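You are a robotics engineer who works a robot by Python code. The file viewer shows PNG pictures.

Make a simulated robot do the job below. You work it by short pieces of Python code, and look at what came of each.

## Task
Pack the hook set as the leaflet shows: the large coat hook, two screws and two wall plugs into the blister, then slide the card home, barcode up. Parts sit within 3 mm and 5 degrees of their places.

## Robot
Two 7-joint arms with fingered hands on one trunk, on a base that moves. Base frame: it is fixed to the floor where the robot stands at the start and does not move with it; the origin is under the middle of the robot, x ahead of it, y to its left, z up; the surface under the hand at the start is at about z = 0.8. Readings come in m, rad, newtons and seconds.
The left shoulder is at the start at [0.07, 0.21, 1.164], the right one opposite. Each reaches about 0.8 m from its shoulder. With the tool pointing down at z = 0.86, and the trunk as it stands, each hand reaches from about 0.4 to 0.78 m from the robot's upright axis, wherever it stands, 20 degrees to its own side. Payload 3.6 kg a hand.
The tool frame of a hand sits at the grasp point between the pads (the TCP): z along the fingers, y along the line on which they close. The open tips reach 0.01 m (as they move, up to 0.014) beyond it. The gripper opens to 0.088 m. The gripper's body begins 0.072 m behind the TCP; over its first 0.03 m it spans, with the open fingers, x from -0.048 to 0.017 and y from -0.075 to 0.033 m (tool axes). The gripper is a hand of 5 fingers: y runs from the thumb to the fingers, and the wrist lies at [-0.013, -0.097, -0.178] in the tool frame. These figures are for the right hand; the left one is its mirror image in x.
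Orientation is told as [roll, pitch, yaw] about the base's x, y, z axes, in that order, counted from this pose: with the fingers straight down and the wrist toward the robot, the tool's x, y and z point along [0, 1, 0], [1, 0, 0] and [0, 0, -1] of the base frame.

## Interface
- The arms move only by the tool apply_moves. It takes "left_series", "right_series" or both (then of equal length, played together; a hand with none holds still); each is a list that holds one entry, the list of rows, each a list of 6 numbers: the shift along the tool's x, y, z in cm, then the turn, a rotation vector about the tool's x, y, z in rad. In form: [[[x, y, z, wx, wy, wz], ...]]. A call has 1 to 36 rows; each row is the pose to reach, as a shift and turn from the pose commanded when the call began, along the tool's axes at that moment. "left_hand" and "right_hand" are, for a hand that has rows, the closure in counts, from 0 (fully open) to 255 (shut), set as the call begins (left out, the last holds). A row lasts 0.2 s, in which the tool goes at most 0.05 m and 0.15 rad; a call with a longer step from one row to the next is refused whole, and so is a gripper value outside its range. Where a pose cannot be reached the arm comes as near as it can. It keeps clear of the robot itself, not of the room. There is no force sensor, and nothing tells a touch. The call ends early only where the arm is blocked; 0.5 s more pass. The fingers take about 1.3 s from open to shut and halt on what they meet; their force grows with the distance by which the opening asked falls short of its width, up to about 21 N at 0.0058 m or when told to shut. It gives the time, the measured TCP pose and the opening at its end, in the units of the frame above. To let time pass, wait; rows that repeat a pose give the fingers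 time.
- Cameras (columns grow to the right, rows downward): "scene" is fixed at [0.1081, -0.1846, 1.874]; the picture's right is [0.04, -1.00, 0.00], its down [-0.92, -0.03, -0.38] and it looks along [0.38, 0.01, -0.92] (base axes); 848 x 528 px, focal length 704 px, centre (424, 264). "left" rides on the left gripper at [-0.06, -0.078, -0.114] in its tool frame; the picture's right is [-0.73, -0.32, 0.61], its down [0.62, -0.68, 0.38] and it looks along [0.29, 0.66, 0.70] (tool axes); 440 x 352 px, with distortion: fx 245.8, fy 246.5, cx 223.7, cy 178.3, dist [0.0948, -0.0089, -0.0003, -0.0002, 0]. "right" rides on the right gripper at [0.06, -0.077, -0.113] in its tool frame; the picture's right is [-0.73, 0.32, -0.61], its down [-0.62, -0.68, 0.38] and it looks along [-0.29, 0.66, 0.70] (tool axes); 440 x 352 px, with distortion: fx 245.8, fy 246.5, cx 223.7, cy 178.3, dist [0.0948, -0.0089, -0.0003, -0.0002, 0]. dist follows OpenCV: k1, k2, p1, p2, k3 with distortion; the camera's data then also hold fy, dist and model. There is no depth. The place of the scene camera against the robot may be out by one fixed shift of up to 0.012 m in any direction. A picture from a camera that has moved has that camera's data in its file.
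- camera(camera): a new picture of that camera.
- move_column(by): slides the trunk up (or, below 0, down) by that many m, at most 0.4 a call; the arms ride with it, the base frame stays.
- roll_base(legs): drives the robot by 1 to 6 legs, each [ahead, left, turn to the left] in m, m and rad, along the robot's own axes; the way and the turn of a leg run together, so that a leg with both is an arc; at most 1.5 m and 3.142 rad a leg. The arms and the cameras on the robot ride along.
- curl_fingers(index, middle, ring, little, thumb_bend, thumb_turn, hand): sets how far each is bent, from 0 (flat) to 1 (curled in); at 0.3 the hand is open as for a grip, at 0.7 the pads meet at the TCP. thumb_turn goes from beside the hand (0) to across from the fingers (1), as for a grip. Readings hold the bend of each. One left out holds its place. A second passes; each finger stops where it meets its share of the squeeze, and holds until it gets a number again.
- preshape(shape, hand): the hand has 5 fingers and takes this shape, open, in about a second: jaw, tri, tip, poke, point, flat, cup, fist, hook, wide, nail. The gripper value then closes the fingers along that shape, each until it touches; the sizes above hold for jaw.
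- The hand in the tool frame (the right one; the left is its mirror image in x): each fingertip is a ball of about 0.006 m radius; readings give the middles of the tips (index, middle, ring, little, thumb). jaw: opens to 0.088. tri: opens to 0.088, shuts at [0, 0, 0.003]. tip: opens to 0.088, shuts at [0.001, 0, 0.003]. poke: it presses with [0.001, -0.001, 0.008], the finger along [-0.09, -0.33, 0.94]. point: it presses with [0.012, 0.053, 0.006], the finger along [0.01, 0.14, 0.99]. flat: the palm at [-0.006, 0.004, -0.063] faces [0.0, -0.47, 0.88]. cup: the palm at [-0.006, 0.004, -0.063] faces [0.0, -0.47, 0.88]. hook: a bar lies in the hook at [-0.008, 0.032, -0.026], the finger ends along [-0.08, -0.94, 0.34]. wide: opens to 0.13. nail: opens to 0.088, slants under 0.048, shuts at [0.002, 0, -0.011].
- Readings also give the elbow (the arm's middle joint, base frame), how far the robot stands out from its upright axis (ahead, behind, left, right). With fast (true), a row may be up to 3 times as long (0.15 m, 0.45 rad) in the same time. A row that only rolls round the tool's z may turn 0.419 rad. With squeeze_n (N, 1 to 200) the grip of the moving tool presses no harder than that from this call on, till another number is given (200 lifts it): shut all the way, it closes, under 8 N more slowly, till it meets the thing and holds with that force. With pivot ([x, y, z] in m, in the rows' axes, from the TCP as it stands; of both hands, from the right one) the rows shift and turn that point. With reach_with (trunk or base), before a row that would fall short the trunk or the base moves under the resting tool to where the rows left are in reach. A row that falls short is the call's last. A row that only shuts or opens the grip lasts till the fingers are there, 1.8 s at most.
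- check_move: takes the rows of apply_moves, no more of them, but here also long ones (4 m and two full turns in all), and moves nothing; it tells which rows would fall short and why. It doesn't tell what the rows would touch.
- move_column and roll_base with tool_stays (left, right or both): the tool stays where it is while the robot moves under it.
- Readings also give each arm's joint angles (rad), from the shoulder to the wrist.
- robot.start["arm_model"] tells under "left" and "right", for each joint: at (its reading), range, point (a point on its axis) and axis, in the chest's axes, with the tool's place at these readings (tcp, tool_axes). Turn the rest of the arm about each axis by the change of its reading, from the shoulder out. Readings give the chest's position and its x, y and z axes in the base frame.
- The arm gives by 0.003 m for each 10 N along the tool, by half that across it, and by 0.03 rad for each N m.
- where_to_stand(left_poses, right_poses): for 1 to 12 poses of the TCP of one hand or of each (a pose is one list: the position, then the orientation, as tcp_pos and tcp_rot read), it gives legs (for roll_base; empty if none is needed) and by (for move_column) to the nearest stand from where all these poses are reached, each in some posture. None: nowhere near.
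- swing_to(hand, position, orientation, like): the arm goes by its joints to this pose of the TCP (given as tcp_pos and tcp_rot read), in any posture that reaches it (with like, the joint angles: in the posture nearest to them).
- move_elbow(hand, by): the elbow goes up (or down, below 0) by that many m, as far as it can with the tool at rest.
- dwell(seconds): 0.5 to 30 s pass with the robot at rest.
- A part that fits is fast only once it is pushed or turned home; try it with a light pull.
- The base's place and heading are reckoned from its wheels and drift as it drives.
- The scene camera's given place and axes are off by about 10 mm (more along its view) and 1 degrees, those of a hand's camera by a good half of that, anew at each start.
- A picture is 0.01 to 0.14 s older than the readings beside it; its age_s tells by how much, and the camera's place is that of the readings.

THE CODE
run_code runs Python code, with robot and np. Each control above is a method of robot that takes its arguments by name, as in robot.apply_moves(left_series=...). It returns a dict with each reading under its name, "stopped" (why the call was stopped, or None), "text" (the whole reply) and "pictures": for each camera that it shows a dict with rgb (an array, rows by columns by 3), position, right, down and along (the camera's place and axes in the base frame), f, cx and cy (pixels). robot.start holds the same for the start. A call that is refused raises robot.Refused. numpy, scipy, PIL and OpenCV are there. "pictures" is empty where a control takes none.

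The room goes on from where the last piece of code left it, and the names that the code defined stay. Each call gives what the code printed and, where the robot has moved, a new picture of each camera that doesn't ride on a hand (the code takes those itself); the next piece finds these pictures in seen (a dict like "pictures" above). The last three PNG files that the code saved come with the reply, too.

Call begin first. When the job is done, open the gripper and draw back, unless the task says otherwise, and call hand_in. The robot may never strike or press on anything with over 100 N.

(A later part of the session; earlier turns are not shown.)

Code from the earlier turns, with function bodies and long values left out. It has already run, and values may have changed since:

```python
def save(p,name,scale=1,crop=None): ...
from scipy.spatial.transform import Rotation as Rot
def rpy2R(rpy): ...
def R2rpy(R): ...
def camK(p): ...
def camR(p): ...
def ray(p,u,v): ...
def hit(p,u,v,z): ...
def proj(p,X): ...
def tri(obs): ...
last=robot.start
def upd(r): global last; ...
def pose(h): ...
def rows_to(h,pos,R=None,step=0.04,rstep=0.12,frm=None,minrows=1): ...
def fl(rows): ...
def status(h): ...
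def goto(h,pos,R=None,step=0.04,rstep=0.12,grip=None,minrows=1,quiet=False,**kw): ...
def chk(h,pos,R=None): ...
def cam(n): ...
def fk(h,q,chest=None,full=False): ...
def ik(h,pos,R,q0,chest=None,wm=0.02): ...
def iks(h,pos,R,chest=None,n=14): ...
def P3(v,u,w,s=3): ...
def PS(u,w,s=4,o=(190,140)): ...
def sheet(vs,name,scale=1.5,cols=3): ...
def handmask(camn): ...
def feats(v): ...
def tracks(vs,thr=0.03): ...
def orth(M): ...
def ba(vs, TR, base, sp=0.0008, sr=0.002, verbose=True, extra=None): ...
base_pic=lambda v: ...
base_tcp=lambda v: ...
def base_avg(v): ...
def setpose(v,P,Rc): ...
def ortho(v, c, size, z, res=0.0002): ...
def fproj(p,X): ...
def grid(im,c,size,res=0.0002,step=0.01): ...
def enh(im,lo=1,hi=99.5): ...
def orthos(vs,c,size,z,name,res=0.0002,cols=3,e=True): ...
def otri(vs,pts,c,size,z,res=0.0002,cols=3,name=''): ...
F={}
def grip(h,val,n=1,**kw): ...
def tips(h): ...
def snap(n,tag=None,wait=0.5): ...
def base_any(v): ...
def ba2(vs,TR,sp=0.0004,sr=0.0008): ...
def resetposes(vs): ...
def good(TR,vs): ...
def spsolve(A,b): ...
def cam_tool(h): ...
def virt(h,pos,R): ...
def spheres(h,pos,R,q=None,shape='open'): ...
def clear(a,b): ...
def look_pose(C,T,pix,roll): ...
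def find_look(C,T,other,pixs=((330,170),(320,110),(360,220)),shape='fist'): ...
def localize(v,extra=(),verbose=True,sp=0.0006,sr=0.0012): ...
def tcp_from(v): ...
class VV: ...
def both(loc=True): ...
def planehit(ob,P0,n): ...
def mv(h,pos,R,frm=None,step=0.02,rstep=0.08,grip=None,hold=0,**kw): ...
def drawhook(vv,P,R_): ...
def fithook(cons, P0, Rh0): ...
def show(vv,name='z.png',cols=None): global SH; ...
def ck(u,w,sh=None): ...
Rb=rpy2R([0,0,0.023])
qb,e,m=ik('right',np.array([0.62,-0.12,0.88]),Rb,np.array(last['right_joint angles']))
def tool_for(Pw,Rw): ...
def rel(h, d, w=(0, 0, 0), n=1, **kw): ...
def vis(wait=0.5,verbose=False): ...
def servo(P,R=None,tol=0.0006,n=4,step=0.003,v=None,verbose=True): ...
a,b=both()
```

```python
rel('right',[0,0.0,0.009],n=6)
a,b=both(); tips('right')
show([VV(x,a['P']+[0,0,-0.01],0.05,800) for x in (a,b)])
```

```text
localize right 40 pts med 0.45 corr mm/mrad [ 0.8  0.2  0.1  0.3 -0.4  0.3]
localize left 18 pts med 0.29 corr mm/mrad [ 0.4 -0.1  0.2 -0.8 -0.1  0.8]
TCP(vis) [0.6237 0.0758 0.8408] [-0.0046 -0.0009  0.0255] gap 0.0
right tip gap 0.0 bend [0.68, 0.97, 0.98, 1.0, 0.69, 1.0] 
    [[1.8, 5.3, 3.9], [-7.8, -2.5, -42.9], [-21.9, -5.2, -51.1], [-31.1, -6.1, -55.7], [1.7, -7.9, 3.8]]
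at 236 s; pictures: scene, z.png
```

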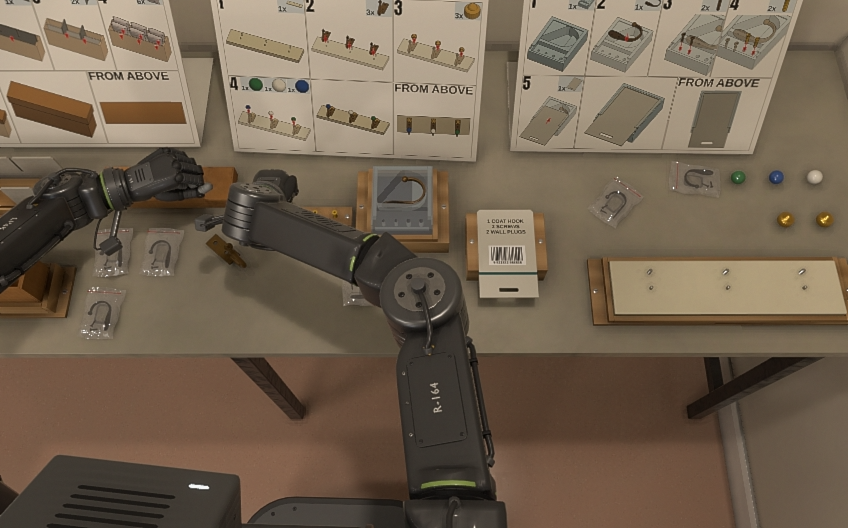

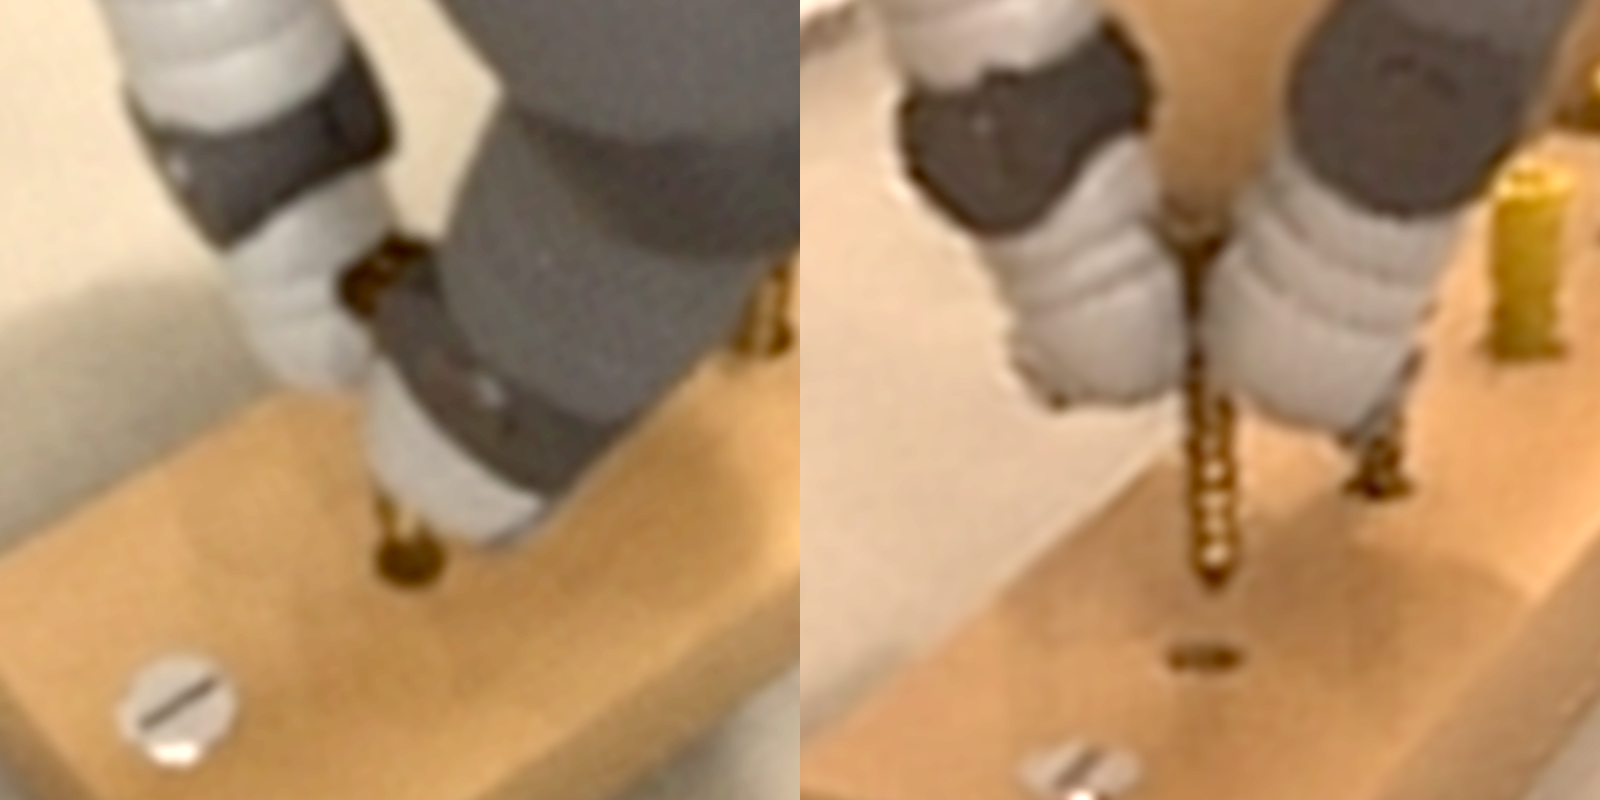

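```python
T0=a['P']+[0,0,-0.008]
l=[VV(x,T0,0.04,600) for x in (a,b)]
print(tri([ck(385,285),ck(1195,218)]),tri([ck(405,545),ck(1215,588)]),a['P'])
upd(robot.dwell(seconds=3)); a,b=both(); tips('right')
l+=[VV(x,T0,0.04,600) for x in (a,b)]
show([l[0],l[2],l[1],l[3]],cols=2)
```

```text
(array([0.6234, 0.0771, 0.8431]), [array([ 0., -0.]), array([ 0., -0.])]) (array([0.6217, 0.0771, 0.8187]), [array([ 0.2, -0.4]), array([ 0.4, -0.1])]) [0.6237 0.0758 0.8408]
localize right 37 pts med 0.52 corr mm/mrad [ 0.9  0.2  0.1  0.5 -0.3  0.2]
localize left 20 pts med 0.37 corr mm/mrad [ 0.4 -0.1  0.3 -0.5 -0.1  0.7]
TCP(vis) [0.6237 0.0758 0.8407] [-0.0044 -0.0008  0.0254] gap 0.0011
right tip gap 0.0011 bend [0.69, 0.97, 0.98, 1.0, 0.68, 1.0] 
    [[0.7, 5.3, 4.8], [-7.8, -2.5, -42.9], [-21.9, -5.2, -51.1], [-31.1, -6.1, -55.7], [0.2, -7.2, 1.2]]
at 239 s; pictures: scene, z.png
```

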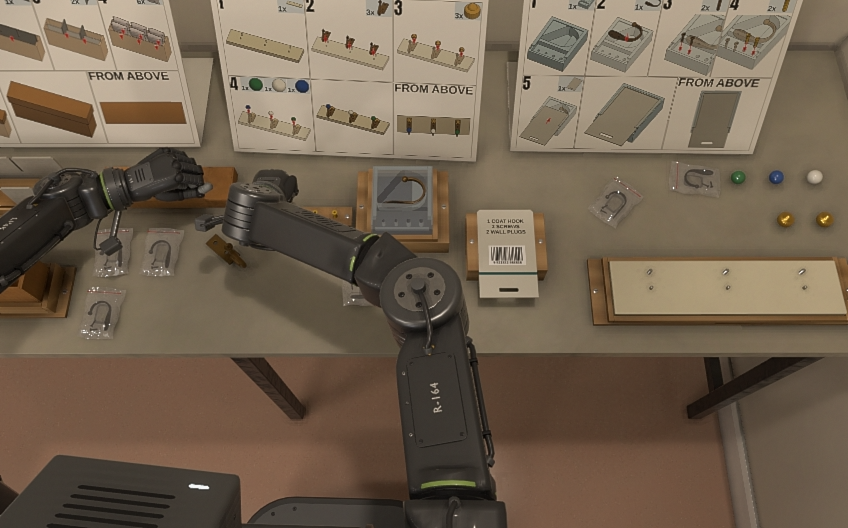

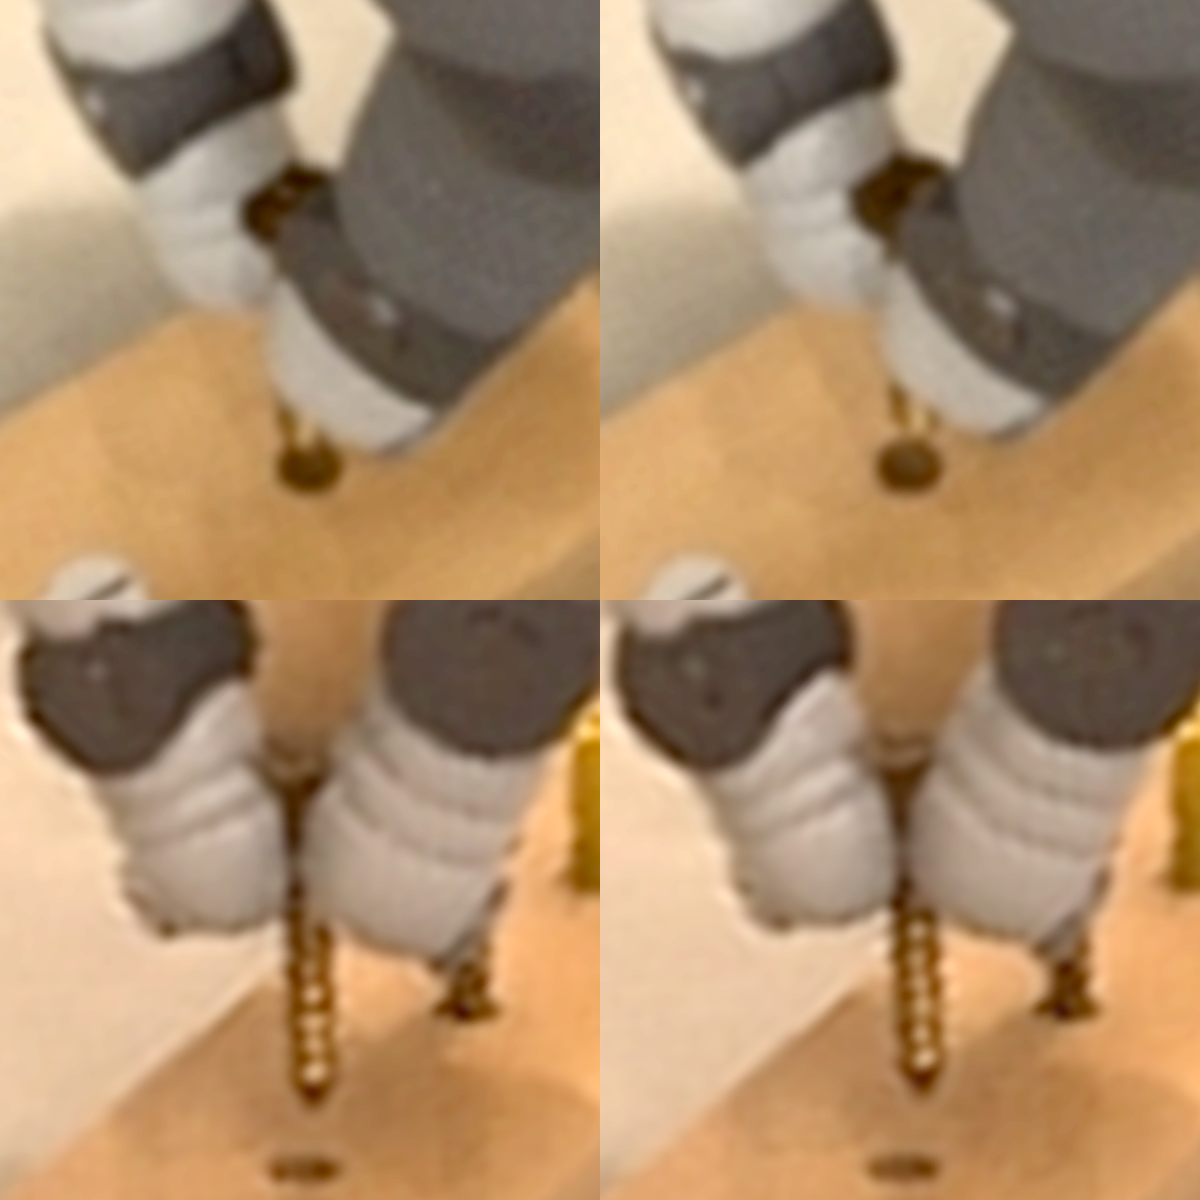

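```python
l=[];l2=[]
for k in range(4):
    upd(robot.dwell(seconds=1.0)); a=snap('right',wait=0); b=snap('left',wait=0); print(last['clock'],np.array(last['right_fingertips'])[[0,4]].ravel()*1000)
    if k==0: a0,b0=a,b; localize(a0); localize(b0)
    else: setpose(a,a0['position'],camR(a0).T); setpose(b,b0['position'],camR(b0).T)
    l.append(VV(a,T0,0.04,450)); l2.append(VV(b,T0,0.04,450))
show(l+l2,cols=4)
```

```text
240.0 [ 0.7  5.3  4.8  0.2 -7.2  1.2]
localize right 43 pts med 0.49 corr mm/mrad [ 1.   0.1  0.   0.1 -0.4  0.6]
localize left 21 pts med 0.32 corr mm/mrad [ 0.4 -0.1  0.3 -0.6 -0.3  0.4]
241.0 [ 0.7  5.3  4.8  1.4 -8.5  2.8]
242.0 [ 0.7  5.3  4.8  1.1 -8.7  3.3]
243.0 [ 0.7  5.3  4.8 -1.1 -7.2  2.8]
at 243 s; pictures: scene, z.png
```

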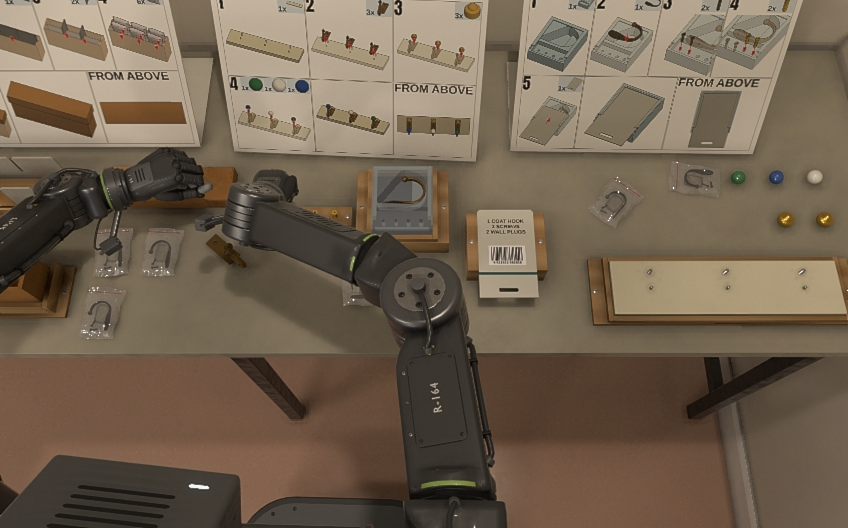

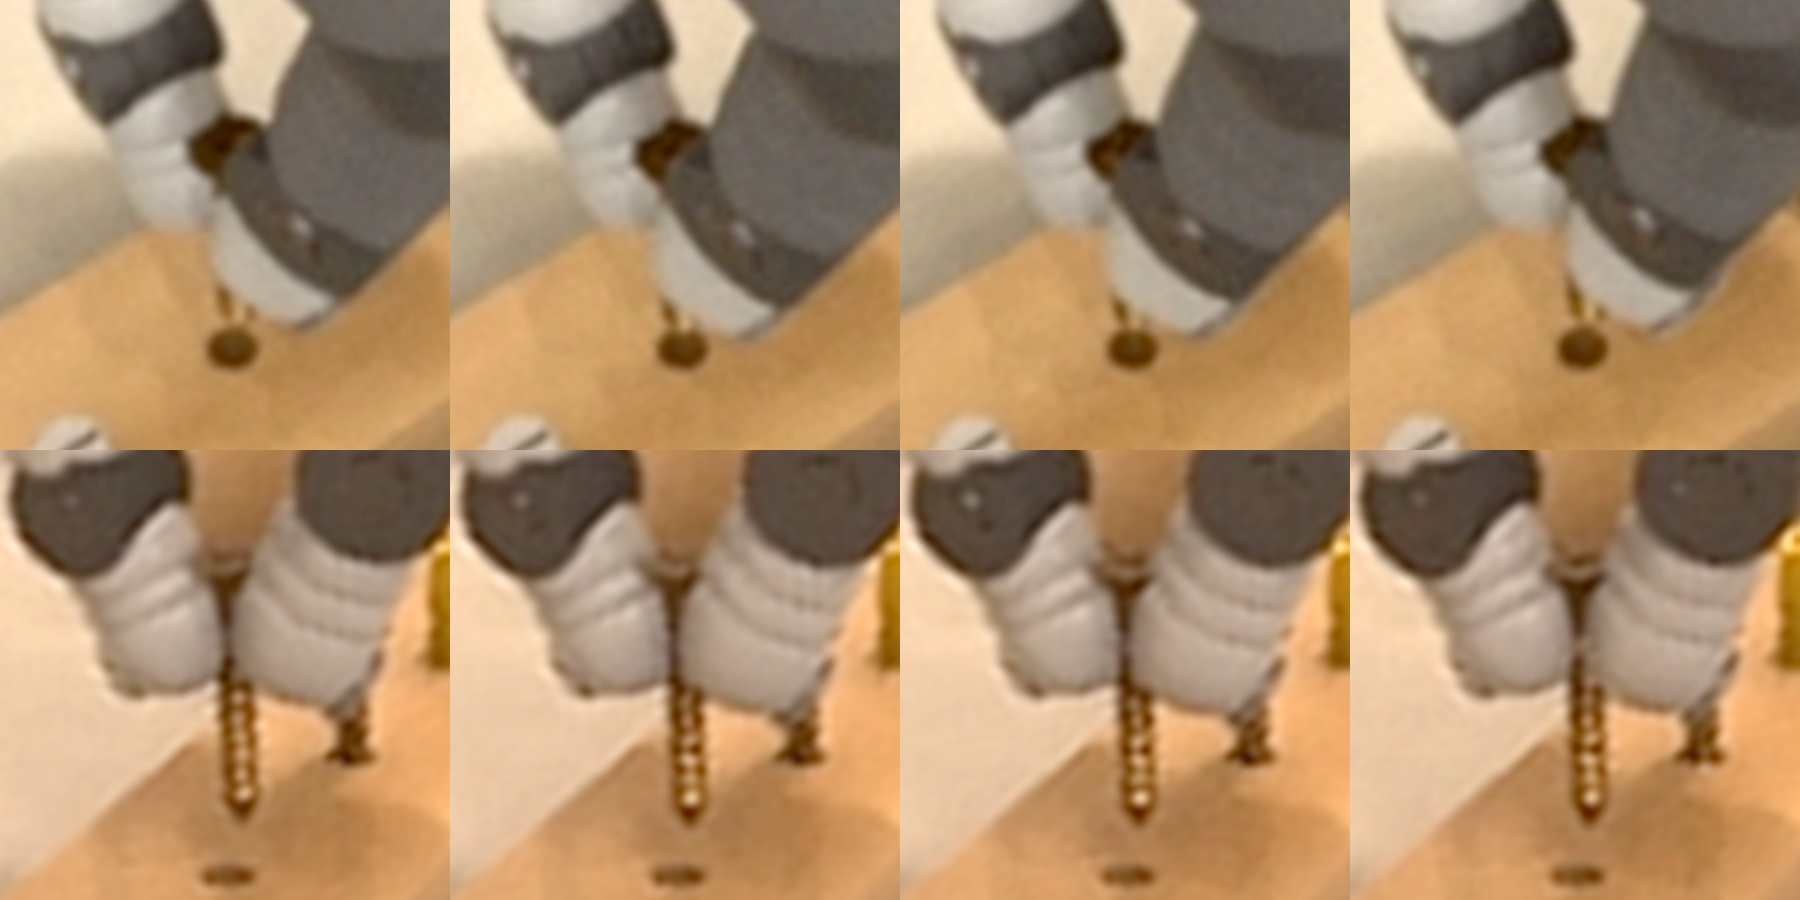

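```python
oth=[spheres('right',np.array([0.598,-0.103,0.872+dz]),Rb,qb,'pinch') for dz in (0,0.04)]
res=find_look([0.595,0.075,0.915],[0.598,-0.11,0.875],oth,pixs=((330,170),(320,110),(350,140)))
rel('right',[0,0,0.07],n=8)
mv('right',[0.598,-0.104,0.912],Rb,step=0.015); status('right'); tips('right')
```

```text
(350, 140) roll 1.2 [ 0.6584 -0.0631  0.9333] [ 0.76 -0.7  -2.05] [ 1.21  0.08 -1.36  0.44 -0.26  1.1   0.77] m 0.31 zmin 0.890 xmax 0.683 clear -0.000
(320, 110) roll 1.2 [ 0.6685 -0.0592  0.915 ] [ 0.68 -0.58 -1.93] [ 1.21  0.12 -1.35  0.55 -0.42  0.94  0.87] m 0.47 zmin 0.889 xmax 0.691 clear -0.007
(350, 140) roll 1.8 [ 0.6212 -0.0692  0.959 ] [ 1.27 -0.31 -2.44] [ 1.16  0.3  -1.35  0.93 -0.31  0.95  0.26] m 0.46 zmin 0.887 xmax 0.649 clear -0.015
(350, 140) roll 1.5 [ 0.6418 -0.0667  0.9489] [ 1.05 -0.53 -2.28] [ 1.19  0.21 -1.36  0.74 -0.28  1.    0.52] m 0.41 zmin 0.889 xmax 0.667 clear -0.015
right pos [ 0.5979 -0.1034  0.9088] rpy [0.006 0.006 0.016] gap 0.0 t 247.9 stopped None
right tip gap 0.0 bend [0.69, 0.97, 0.98, 1.0, 0.69, 1.0] 
    [[0.7, 5.3, 4.8], [-7.8, -2.5, -42.9], [-21.9, -5.2, -51.1], [-31.1, -6.1, -55.7], [-0.2, -7.5, 1.8]]
at 248 s; pictures: scene
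```

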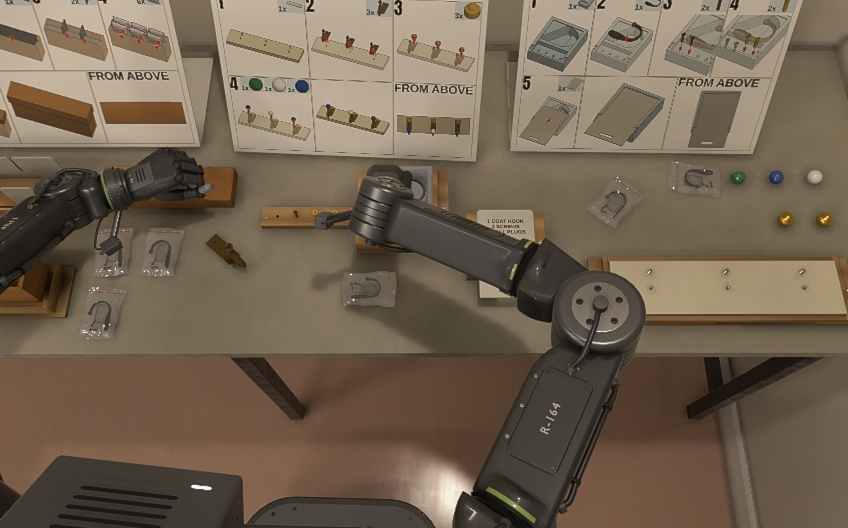

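```python
def evalL(p,e,T,oth):
    R_=rpy2R(e); vv=virt('left',p,R_); q,er,m=ik('left',np.array(p),R_,np.array(last['left_joint angles'])); sp=spheres('left',np.array(p),R_,q,'fist')
    d=np.array(T)-vv['position']
    print(p,e,'C',vv['position'].round(3),'pix',fproj(vv,T)[0].round(),'dist %.3f az %.0f el %.0f'%(np.linalg.norm(d),np.degrees(np.arctan2(d[1],d[0])),np.degrees(np.arcsin(d[2]/np.linalg.norm(d)))),'ik %.3f m %.2f zmin %.3f xmax %.3f clear %.3f'%(er,m,min(c[2]-r for c,r in sp),max(c[0]+r for c,r in sp),min(clear(sp,o) for o in oth)),q.round(2))
T=[0.598,-0.103,0.875]
for p_,e in [([0.645,-0.035,0.94],[-0.15,-0.98,-1.05]),([0.66,-0.02,0.925],[0.0,-0.9,-1.3]),([0.665,-0.02,0.92],[0.15,-0.8,-1.5]),([0.665,-0.01,0.93],[0.15,-0.8,-1.6]),([0.66,-0.01,0.93],[0.0,-0.75,-1.5])]: evalL(p_,e,T,oth)
```

```text
[0.645, -0.035, 0.94] [-0.15, -0.98, -1.05] C [0.539 0.075 0.939] pix [388. 232.] dist 0.198 az -72 el -19 ik 0.000 m 0.76 zmin 0.906 xmax 0.686 clear 0.043 [ 1.01  0.36 -1.19  1.   -0.21  0.62  1.31]
[0.66, -0.02, 0.925] [0.0, -0.9, -1.3] C [0.568 0.102 0.931] pix [375. 180.] dist 0.215 az -82 el -15 ik 0.000 m 0.48 zmin 0.906 xmax 0.701 clear 0.052 [ 1.13  0.24 -1.28  0.64 -0.25  0.93  1.29]
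[0.665, -0.02, 0.92] [0.15, -0.8, -1.5] C [0.583 0.109 0.934] pix [356. 156.] dist 0.220 az -86 el -16 ik 0.002 m 0.31 zmin 0.906 xmax 0.703 clear 0.045 [ 1.21  0.12 -1.35  0.38 -0.3   1.11  1.23]
[0.665, -0.01, 0.93] [0.15, -0.8, -1.6] C [0.597 0.126 0.944] pix [352. 167.] dist 0.239 az -90 el -17 ik 0.090 m 0.14 zmin 0.916 xmax 0.707 clear 0.057 [ 1.26  0.06 -1.37  0.2  -0.3   1.28  1.21]
[0.66, -0.01, 0.93] [0.0, -0.75, -1.5] C [0.595 0.126 0.958] pix [341. 177.] dist 0.243 az -89 el -20 ik 0.088 m 0.13 zmin 0.919 xmax 0.709 clear 0.054 [ 1.28  0.05 -1.4   0.2  -0.33  1.28  1.35]
at 248 s; pictures: none, as the robot has not moved
```

```python
LOB=(np.array([0.655,-0.035,0.925]),rpy2R([0.15,-0.82,-1.45]))
evalL(LOB[0],[0.15,-0.82,-1.45],T,oth)
goto('left',[0.635,0.12,0.94],LOB[1],step=0.03); goto('left',*LOB,step=0.025)
servo(F['h1']+[0.001,-0.001,0.043],Rb,tol=0.001)
a,b=both()
show([VV(x,a['P']+[0,0,-0.018],0.06,800).dot([F['h1'],F['h2']]) for x in (a,b)])
```

```text
[ 0.655 -0.035  0.925] [0.15, -0.82, -1.45] C [0.567 0.09  0.936] pix [358. 174.] dist 0.205 az -81 el -17 ik 0.000 m 0.54 zmin 0.910 xmax 0.692 clear 0.031 [ 1.15  0.25 -1.3   0.71 -0.35  0.87  1.29]
left pos [0.6319 0.1201 0.9396] rpy [ 0.146 -0.825 -1.446] gap 0.0 t 249.1 stopped None
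left pos [ 0.6574 -0.0361  0.925 ] rpy [ 0.156 -0.816 -1.449] gap 0.0 t 251.8 stopped None
servo 2 err mm [-0.62  0.11 -0.83] rpy [0.0051 0.0067 0.0166]
localize right 127 pts med 0.17 corr mm/mrad [-0.3  0.6  0.3 -0.3  0.4  0.1]
localize left 22 pts med 0.47 corr mm/mrad [-0.3  0.2 -0.1  0.2  0.3 -0.2]
TCP(vis) [ 0.5986 -0.104   0.8994] [0.0051 0.0068 0.0165] gap 0.0008
at 256 s; pictures: scene, z.png
```

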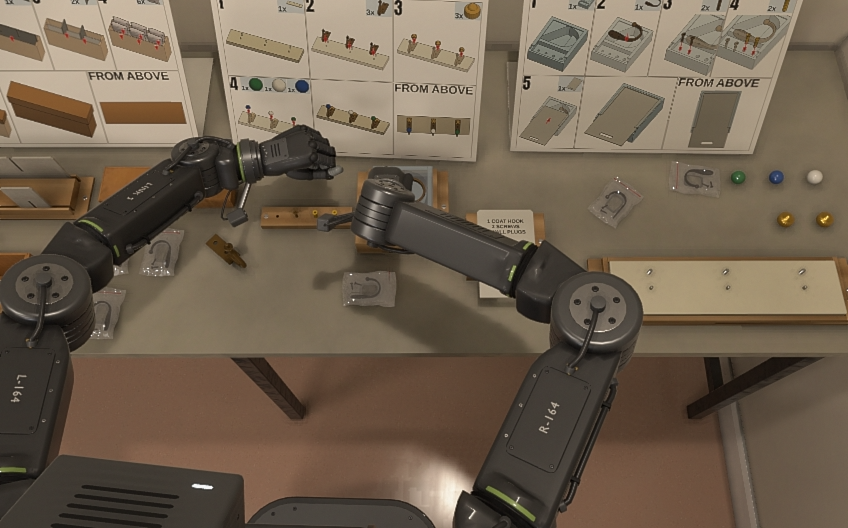

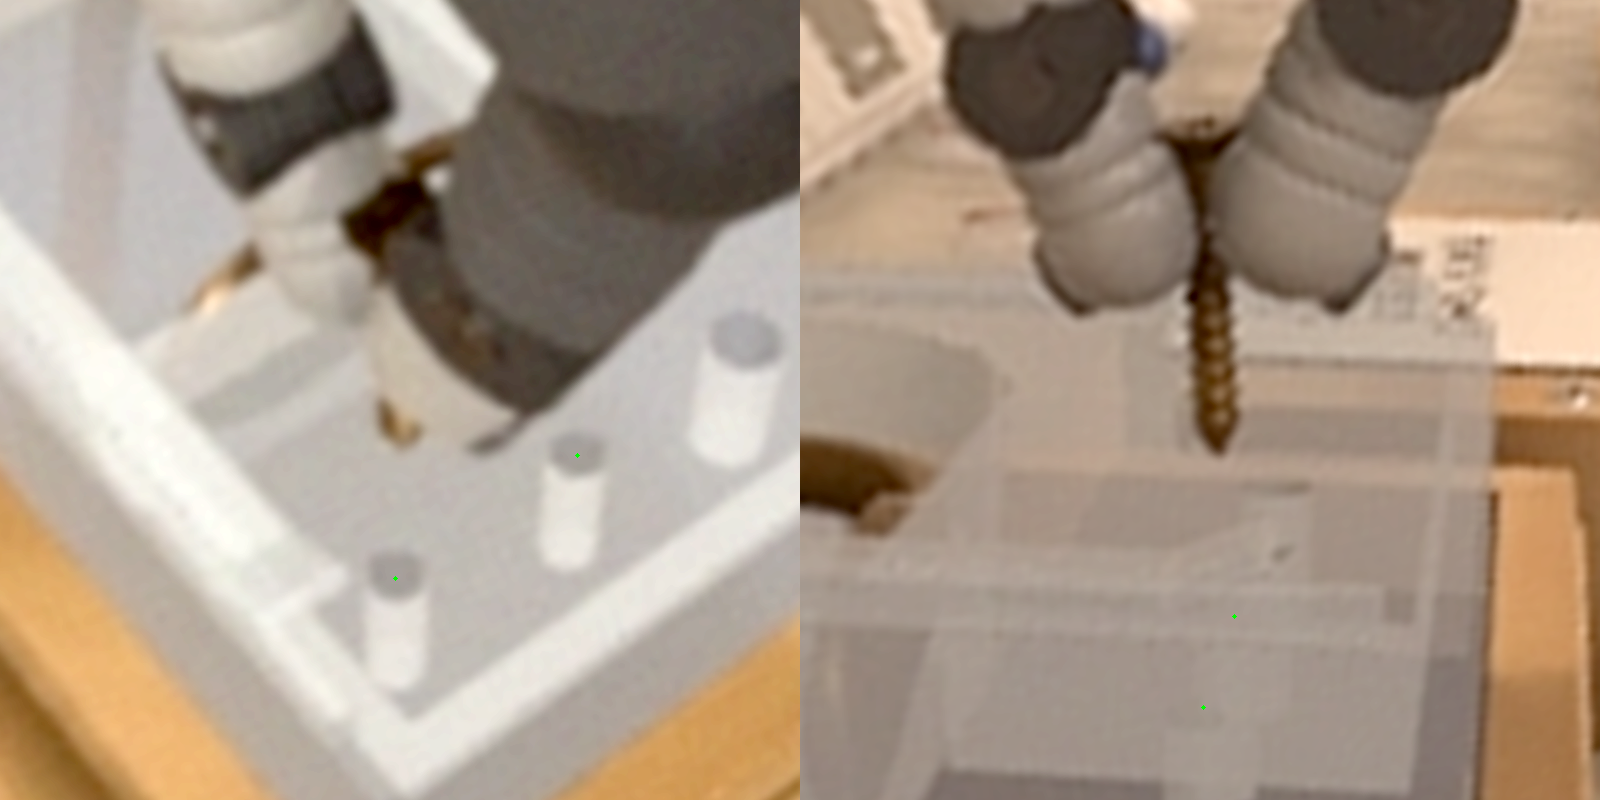

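```python
tipw,r1=tri([ck(402,446),ck(1218,452)]); headw,r2=tri([ck(388,222),ck(1199,130)])
print(tipw,r1,headw,r2,(headw-tipw)*1000)
tipT=a['Rt'].T@(tipw-a['P']); headT=a['Rt'].T@(headw-a['P']); print(tipT*1000,headT*1000)
```

```text
[ 0.5971 -0.1031  0.8776] [array([-0. ,  0.1]), array([-0.1,  0. ])] [ 0.5988 -0.1032  0.9021] [array([-0.2,  0.3]), array([-0.4,  0.1])] [ 1.6278 -0.1472 24.452 ]
[ 0.7789 -1.2914 21.7352] [ 0.7306  0.1675 -2.7279]
at 256 s; pictures: none, as the robot has not moved
```

```python
Ri=Rot.from_rotvec([0,-0.035,0]).as_matrix()@a['Rt']
servo(F['h1']+[0,0,0.012]-Ri@tipT,Ri,tol=0.0008,v=a,n=3)
a=servo(F['h1']+[0,0,0.004]-Ri@tipT,Ri,tol=0.0005,n=5)
b=snap('left',wait=0); localize(b)
def insview(H):
    tw=a['P']+a['Rt']@tipT; hw=a['P']+a['Rt']@headT; print('tip-hole mm',(tw-H)*1000,'tips',a['tips'][[0,4]])
    show([VV(x,H+[0,0,0.012],0.05,800).dot([H],(255,0,0)).dot([tw,hw]) for x in (a,b)])
insview(F['h1'])
```

```text
servo 2 err mm [0.07 1.59 0.36] rpy [ 0.0057 -0.0331  0.0191]
servo 4 err mm [-1.07  0.02  0.38] rpy [ 0.0059 -0.0322  0.0191]
localize left 18 pts med 0.41 corr mm/mrad [-0.2  0.2 -0.1  0.2  0.2 -0.2]
tip-hole mm [-0.9891  0.0493  4.383 ] tips [[ 0.6032 -0.1032  0.88  ]
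 [ 0.5901 -0.104   0.8801]]
at 267 s; pictures: scene, z.png
```

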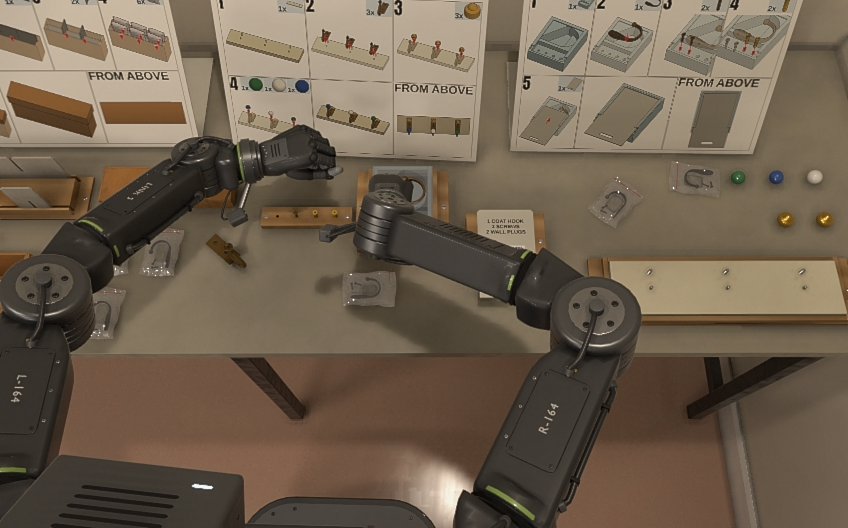

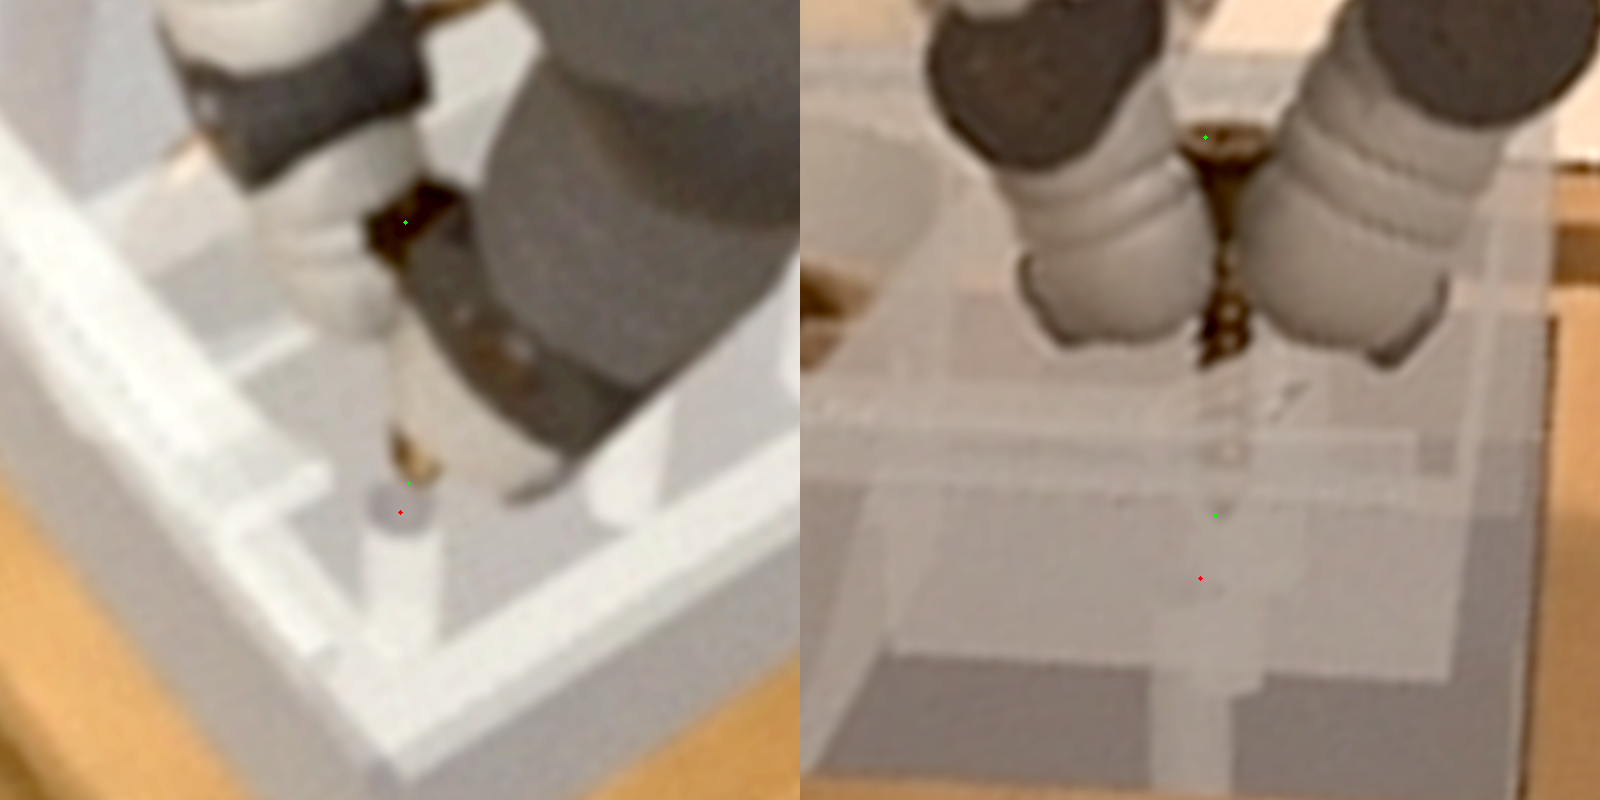

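```python
def remeasure(t1,t2,h1=None,h2=None):
    global tipT,headT
    tw,r1=tri([ck(*t1),ck(*t2)]); tipT=a['Rt'].T@(tw-a['P']); print('tip',tw,r1,tipT*1000)
    if h1:
        hw,r2=tri([ck(*h1),ck(*h2)]); headT=a['Rt'].T@(hw-a['P']); print('head',hw,r2,headT*1000,'axis',(hw-tw)*1000)
remeasure((421,484),(1226,516),(418,224),(1226,138))
def servo(P,R=None,tol=0.0006,n=4,step=0.003,v=None,verbose=True,ztol=None):
    v=v or vis(); ztol=ztol or tol
    for i in range(n):
        e=np.array(P)-v['P']; w=np.zeros(3) if R is None else Rot.from_matrix(R@v['Rt'].T).as_rotvec()
        if np.abs(e[:2]).max()<tol and abs(e[2])<ztol and np.abs(w).max()<0.012: break
        if np.abs(w).max()<0.012: w=np.zeros(3)
        e=e-np.clip(e*0.4,-0.0005,0.0005)
        rel('right',e,w,n=int(max(1,np.ceil(np.linalg.norm(e)/step),np.ceil(np.linalg.norm(w)/0.04)))); v=vis()
        if verbose: print('  cmd',(e*1000).round(1),'err',((v['P']-P)*1000).round(2))
    return v
a=servo(F['h1']+[0,0,0.003]-a['Rt']@tipT,None,tol=0.0005,ztol=0.001,n=4,v=a)
b=snap('left',wait=0); localize(b); insview(F['h1'])
```

```text
tip [ 0.5967 -0.1038  0.8611] [array([-0.1,  0.1]), array([-0.2,  0. ])] [ 0.0693 -1.8125 21.9788]
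head [ 0.5969 -0.1037  0.886 ] [array([-0.3,  0.4]), array([-0.5,  0. ])] [ 0.3643 -0.8089 -2.8602] axis [ 0.1995  0.152  24.8598]
  cmd [ 1.   0.4 -0.7] err [-0.28 -0.78  0.25]
  cmd [ 0.2  0.5 -0.2] err [-0.28 -0.05 -0.55]
localize left 21 pts med 0.43 corr mm/mrad [-0.3  0.3 -0.1  0.1  0.3 -0.3]
tip-hole mm [-0.2753 -0.0571  2.445 ] tips [[ 0.6044 -0.1026  0.8783]
 [ 0.5913 -0.1033  0.8784]]
at 269 s; pictures: scene, z.png
```

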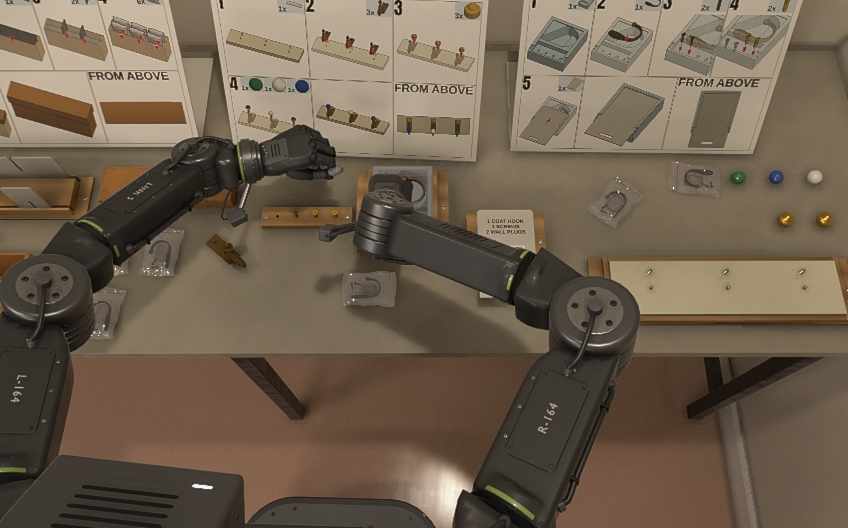

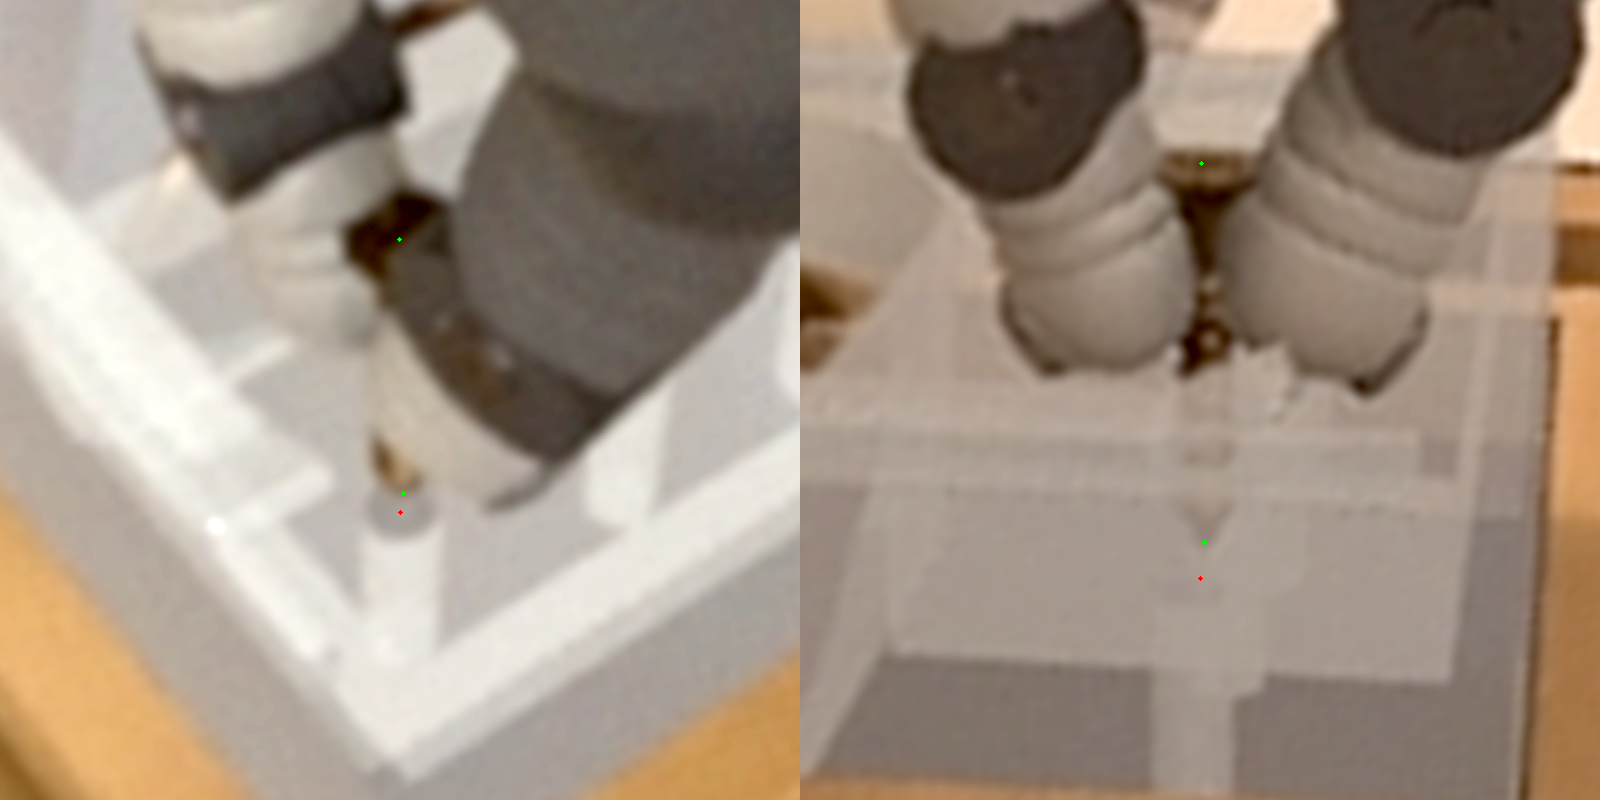

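```python
rel('right',[0.0003,0.0001,-0.006],n=6)
a,b=both(); insview(F['h1'])
```

```text
localize right 145 pts med 0.19 corr mm/mrad [-0.7 -0.1  0.1 -1.4  0.9 -0.4]
localize left 20 pts med 0.32 corr mm/mrad [-0.3  0.1 -0.2  0.4  0.3 -0.6]
TCP(vis) [ 0.5993 -0.1027  0.8764] [ 0.0051 -0.0324  0.0182] gap 0.0017
tip-hole mm [-0.0098  0.668  -2.5605] tips [[ 0.6042 -0.1017  0.8734]
 [ 0.5913 -0.1028  0.8735]]
at 270 s; pictures: scene, z.png
```

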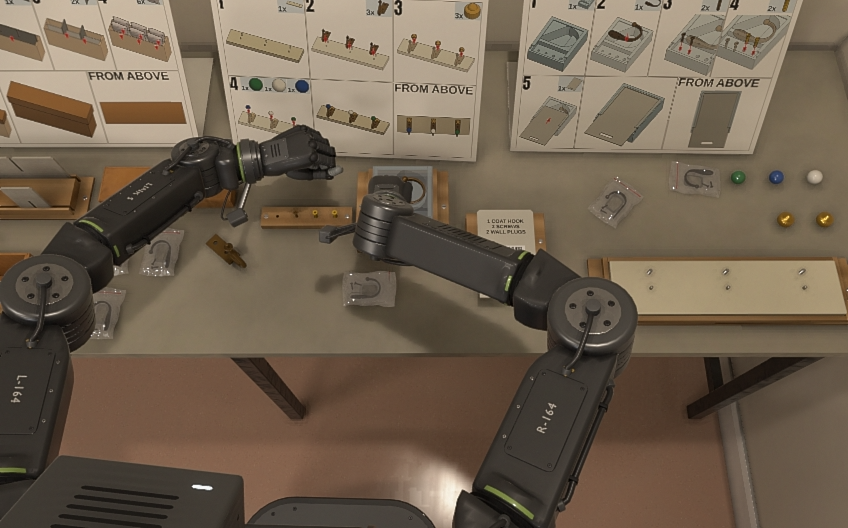

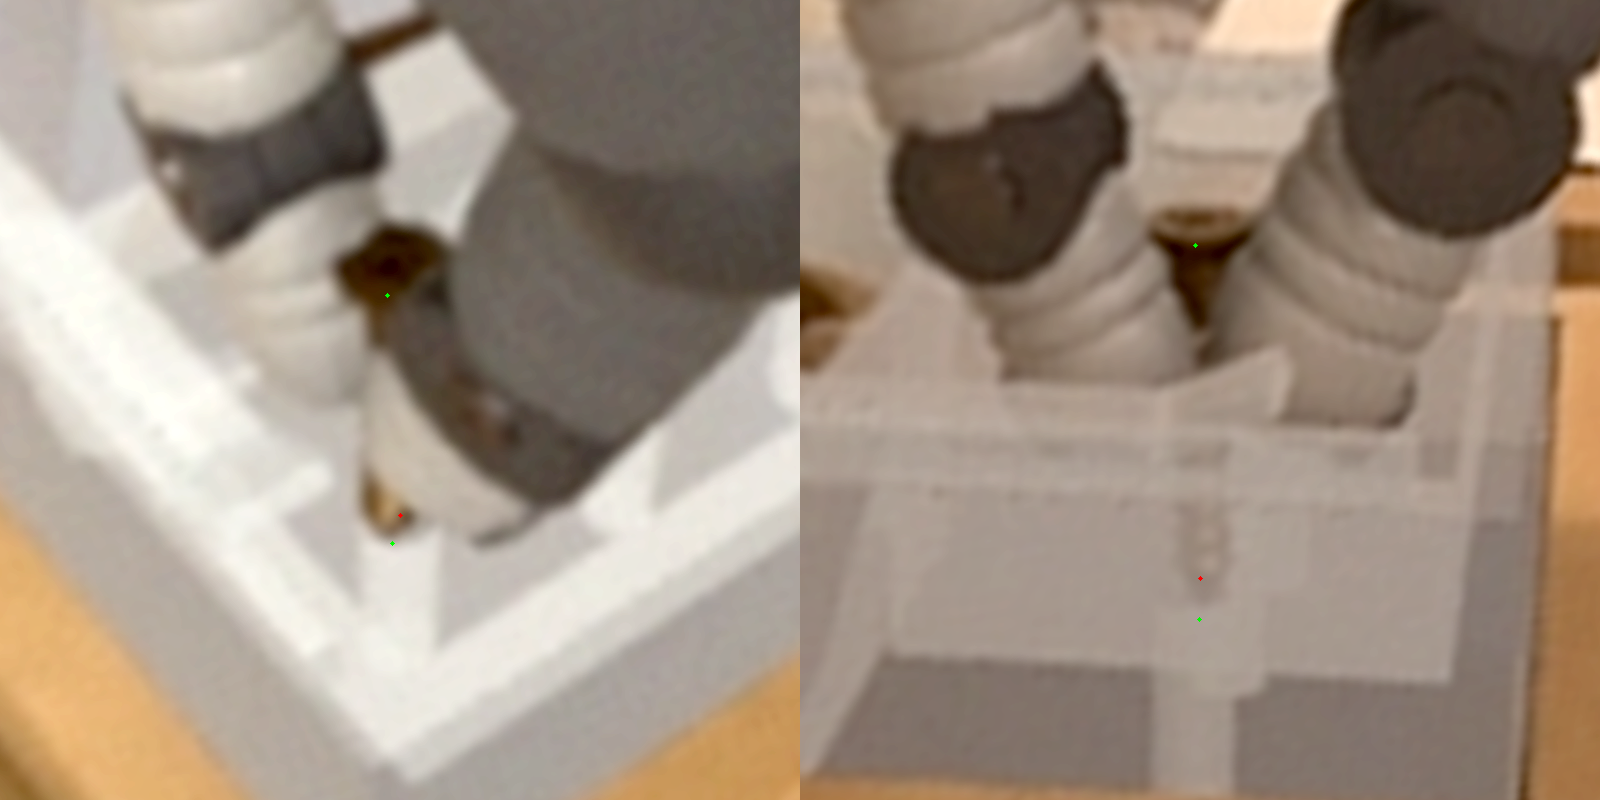

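```python
hw,r=tri([ck(391,262),ck(1198,222)]); print(hw,r,(hw-F['h1'])*1000,a['Rt'].T@(hw-a['P'])*1000)
show([VV(x,F['h1']+[0,0,0.003],0.022,800).line(F['h1']+0.0025*np.c_[np.cos(np.linspace(0,6.283,30)),np.sin(np.linspace(0,6.283,30)),np.zeros(30)],(255,0,0)) for x in (a,b)])
```

```text
[ 0.5987 -0.1031  0.8808] [array([-0.5,  0.5]), array([-0.7,  0.1])] [ 0.4527  0.1047 23.8649] [-0.3688 -0.5058 -4.4208]
at 270 s; pictures: z.png
```

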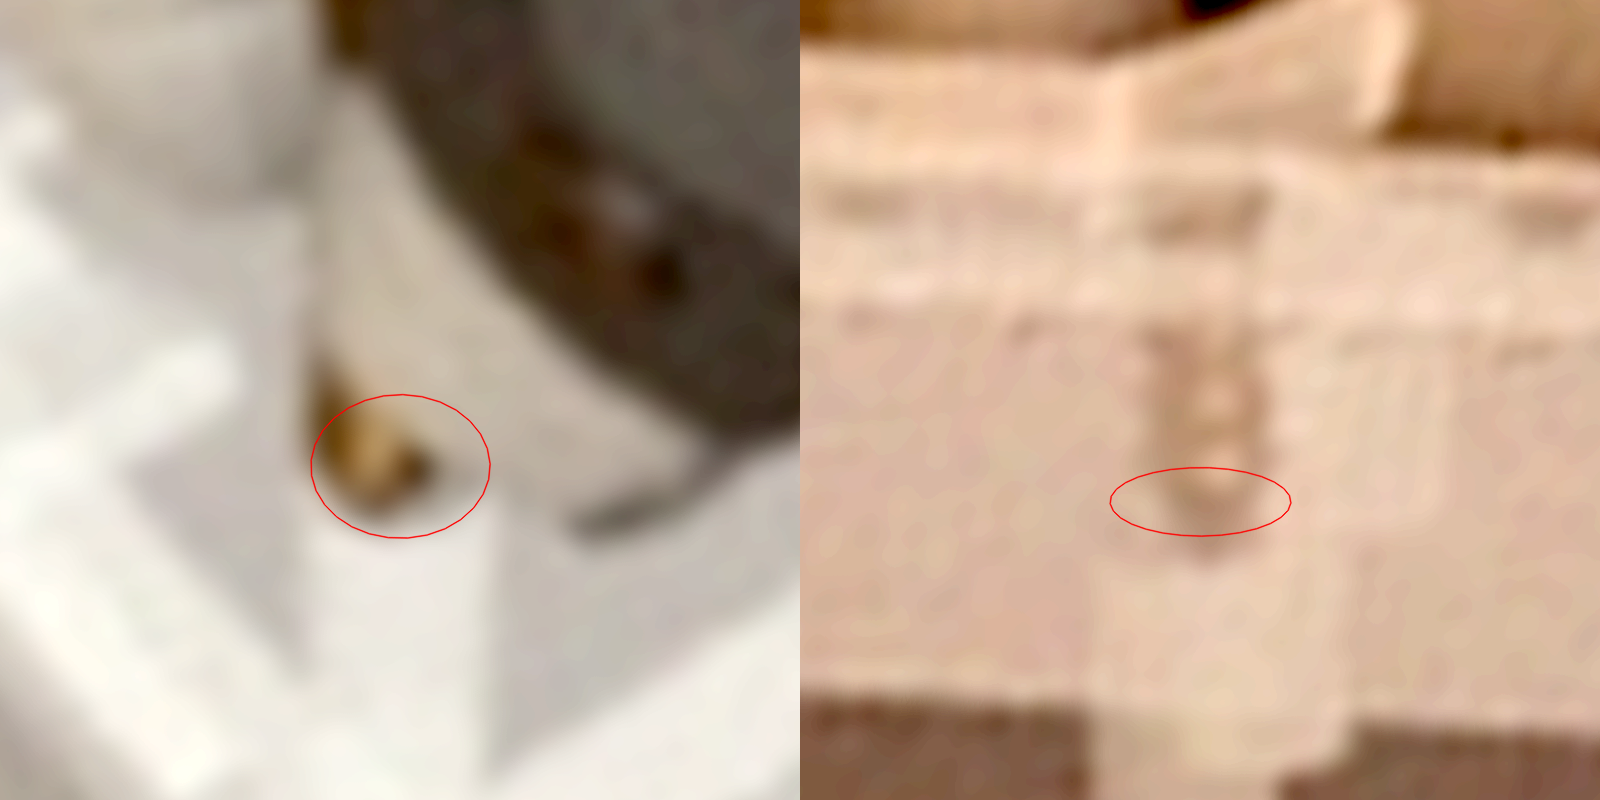

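```python
circ=np.c_[np.cos(np.linspace(0,6.283,30)),np.sin(np.linspace(0,6.283,30)),np.zeros(30)]
def insview(H,rad=0.0025,size=0.04):
    tw=a['P']+a['Rt']@tipT; hw=a['P']+a['Rt']@headT; print('tip-hole mm',(tw-H)*1000,'tips',a['tips'][[0,4]])
    show([VV(x,H+[0,0,0.011],size,800).line(H+rad*circ,(255,0,0)).line([H,H+[0,0,0.03]],(0,128,255)).dot([tw,hw]) for x in (a,b)])
headT=a['Rt'].T@(hw-a['P']); tipT=a['Rt'].T@(F['h1']+[-0.00014,0.00087,-0.001]-a['P'])
rel('right',[0.0,-0.0006,0.002],n=2)
a,b=both(); insview(F['h1'])
```

```text
localize right 136 pts med 0.18 corr mm/mrad [-0.3  0.3  0.4  0.2  0.3 -0.6]
localize left 24 pts med 0.42 corr mm/mrad [-0.2 -0.  -0.3  0.2  0.4 -0.3]
TCP(vis) [ 0.5995 -0.1033  0.8772] [ 0.0056 -0.0322  0.0185] gap 0.0017
tip-hole mm [ 0.063   0.2942 -0.2717] tips [[ 0.6044 -0.1023  0.8741]
 [ 0.5915 -0.1034  0.8742]]
at 272 s; pictures: scene, z.png
```

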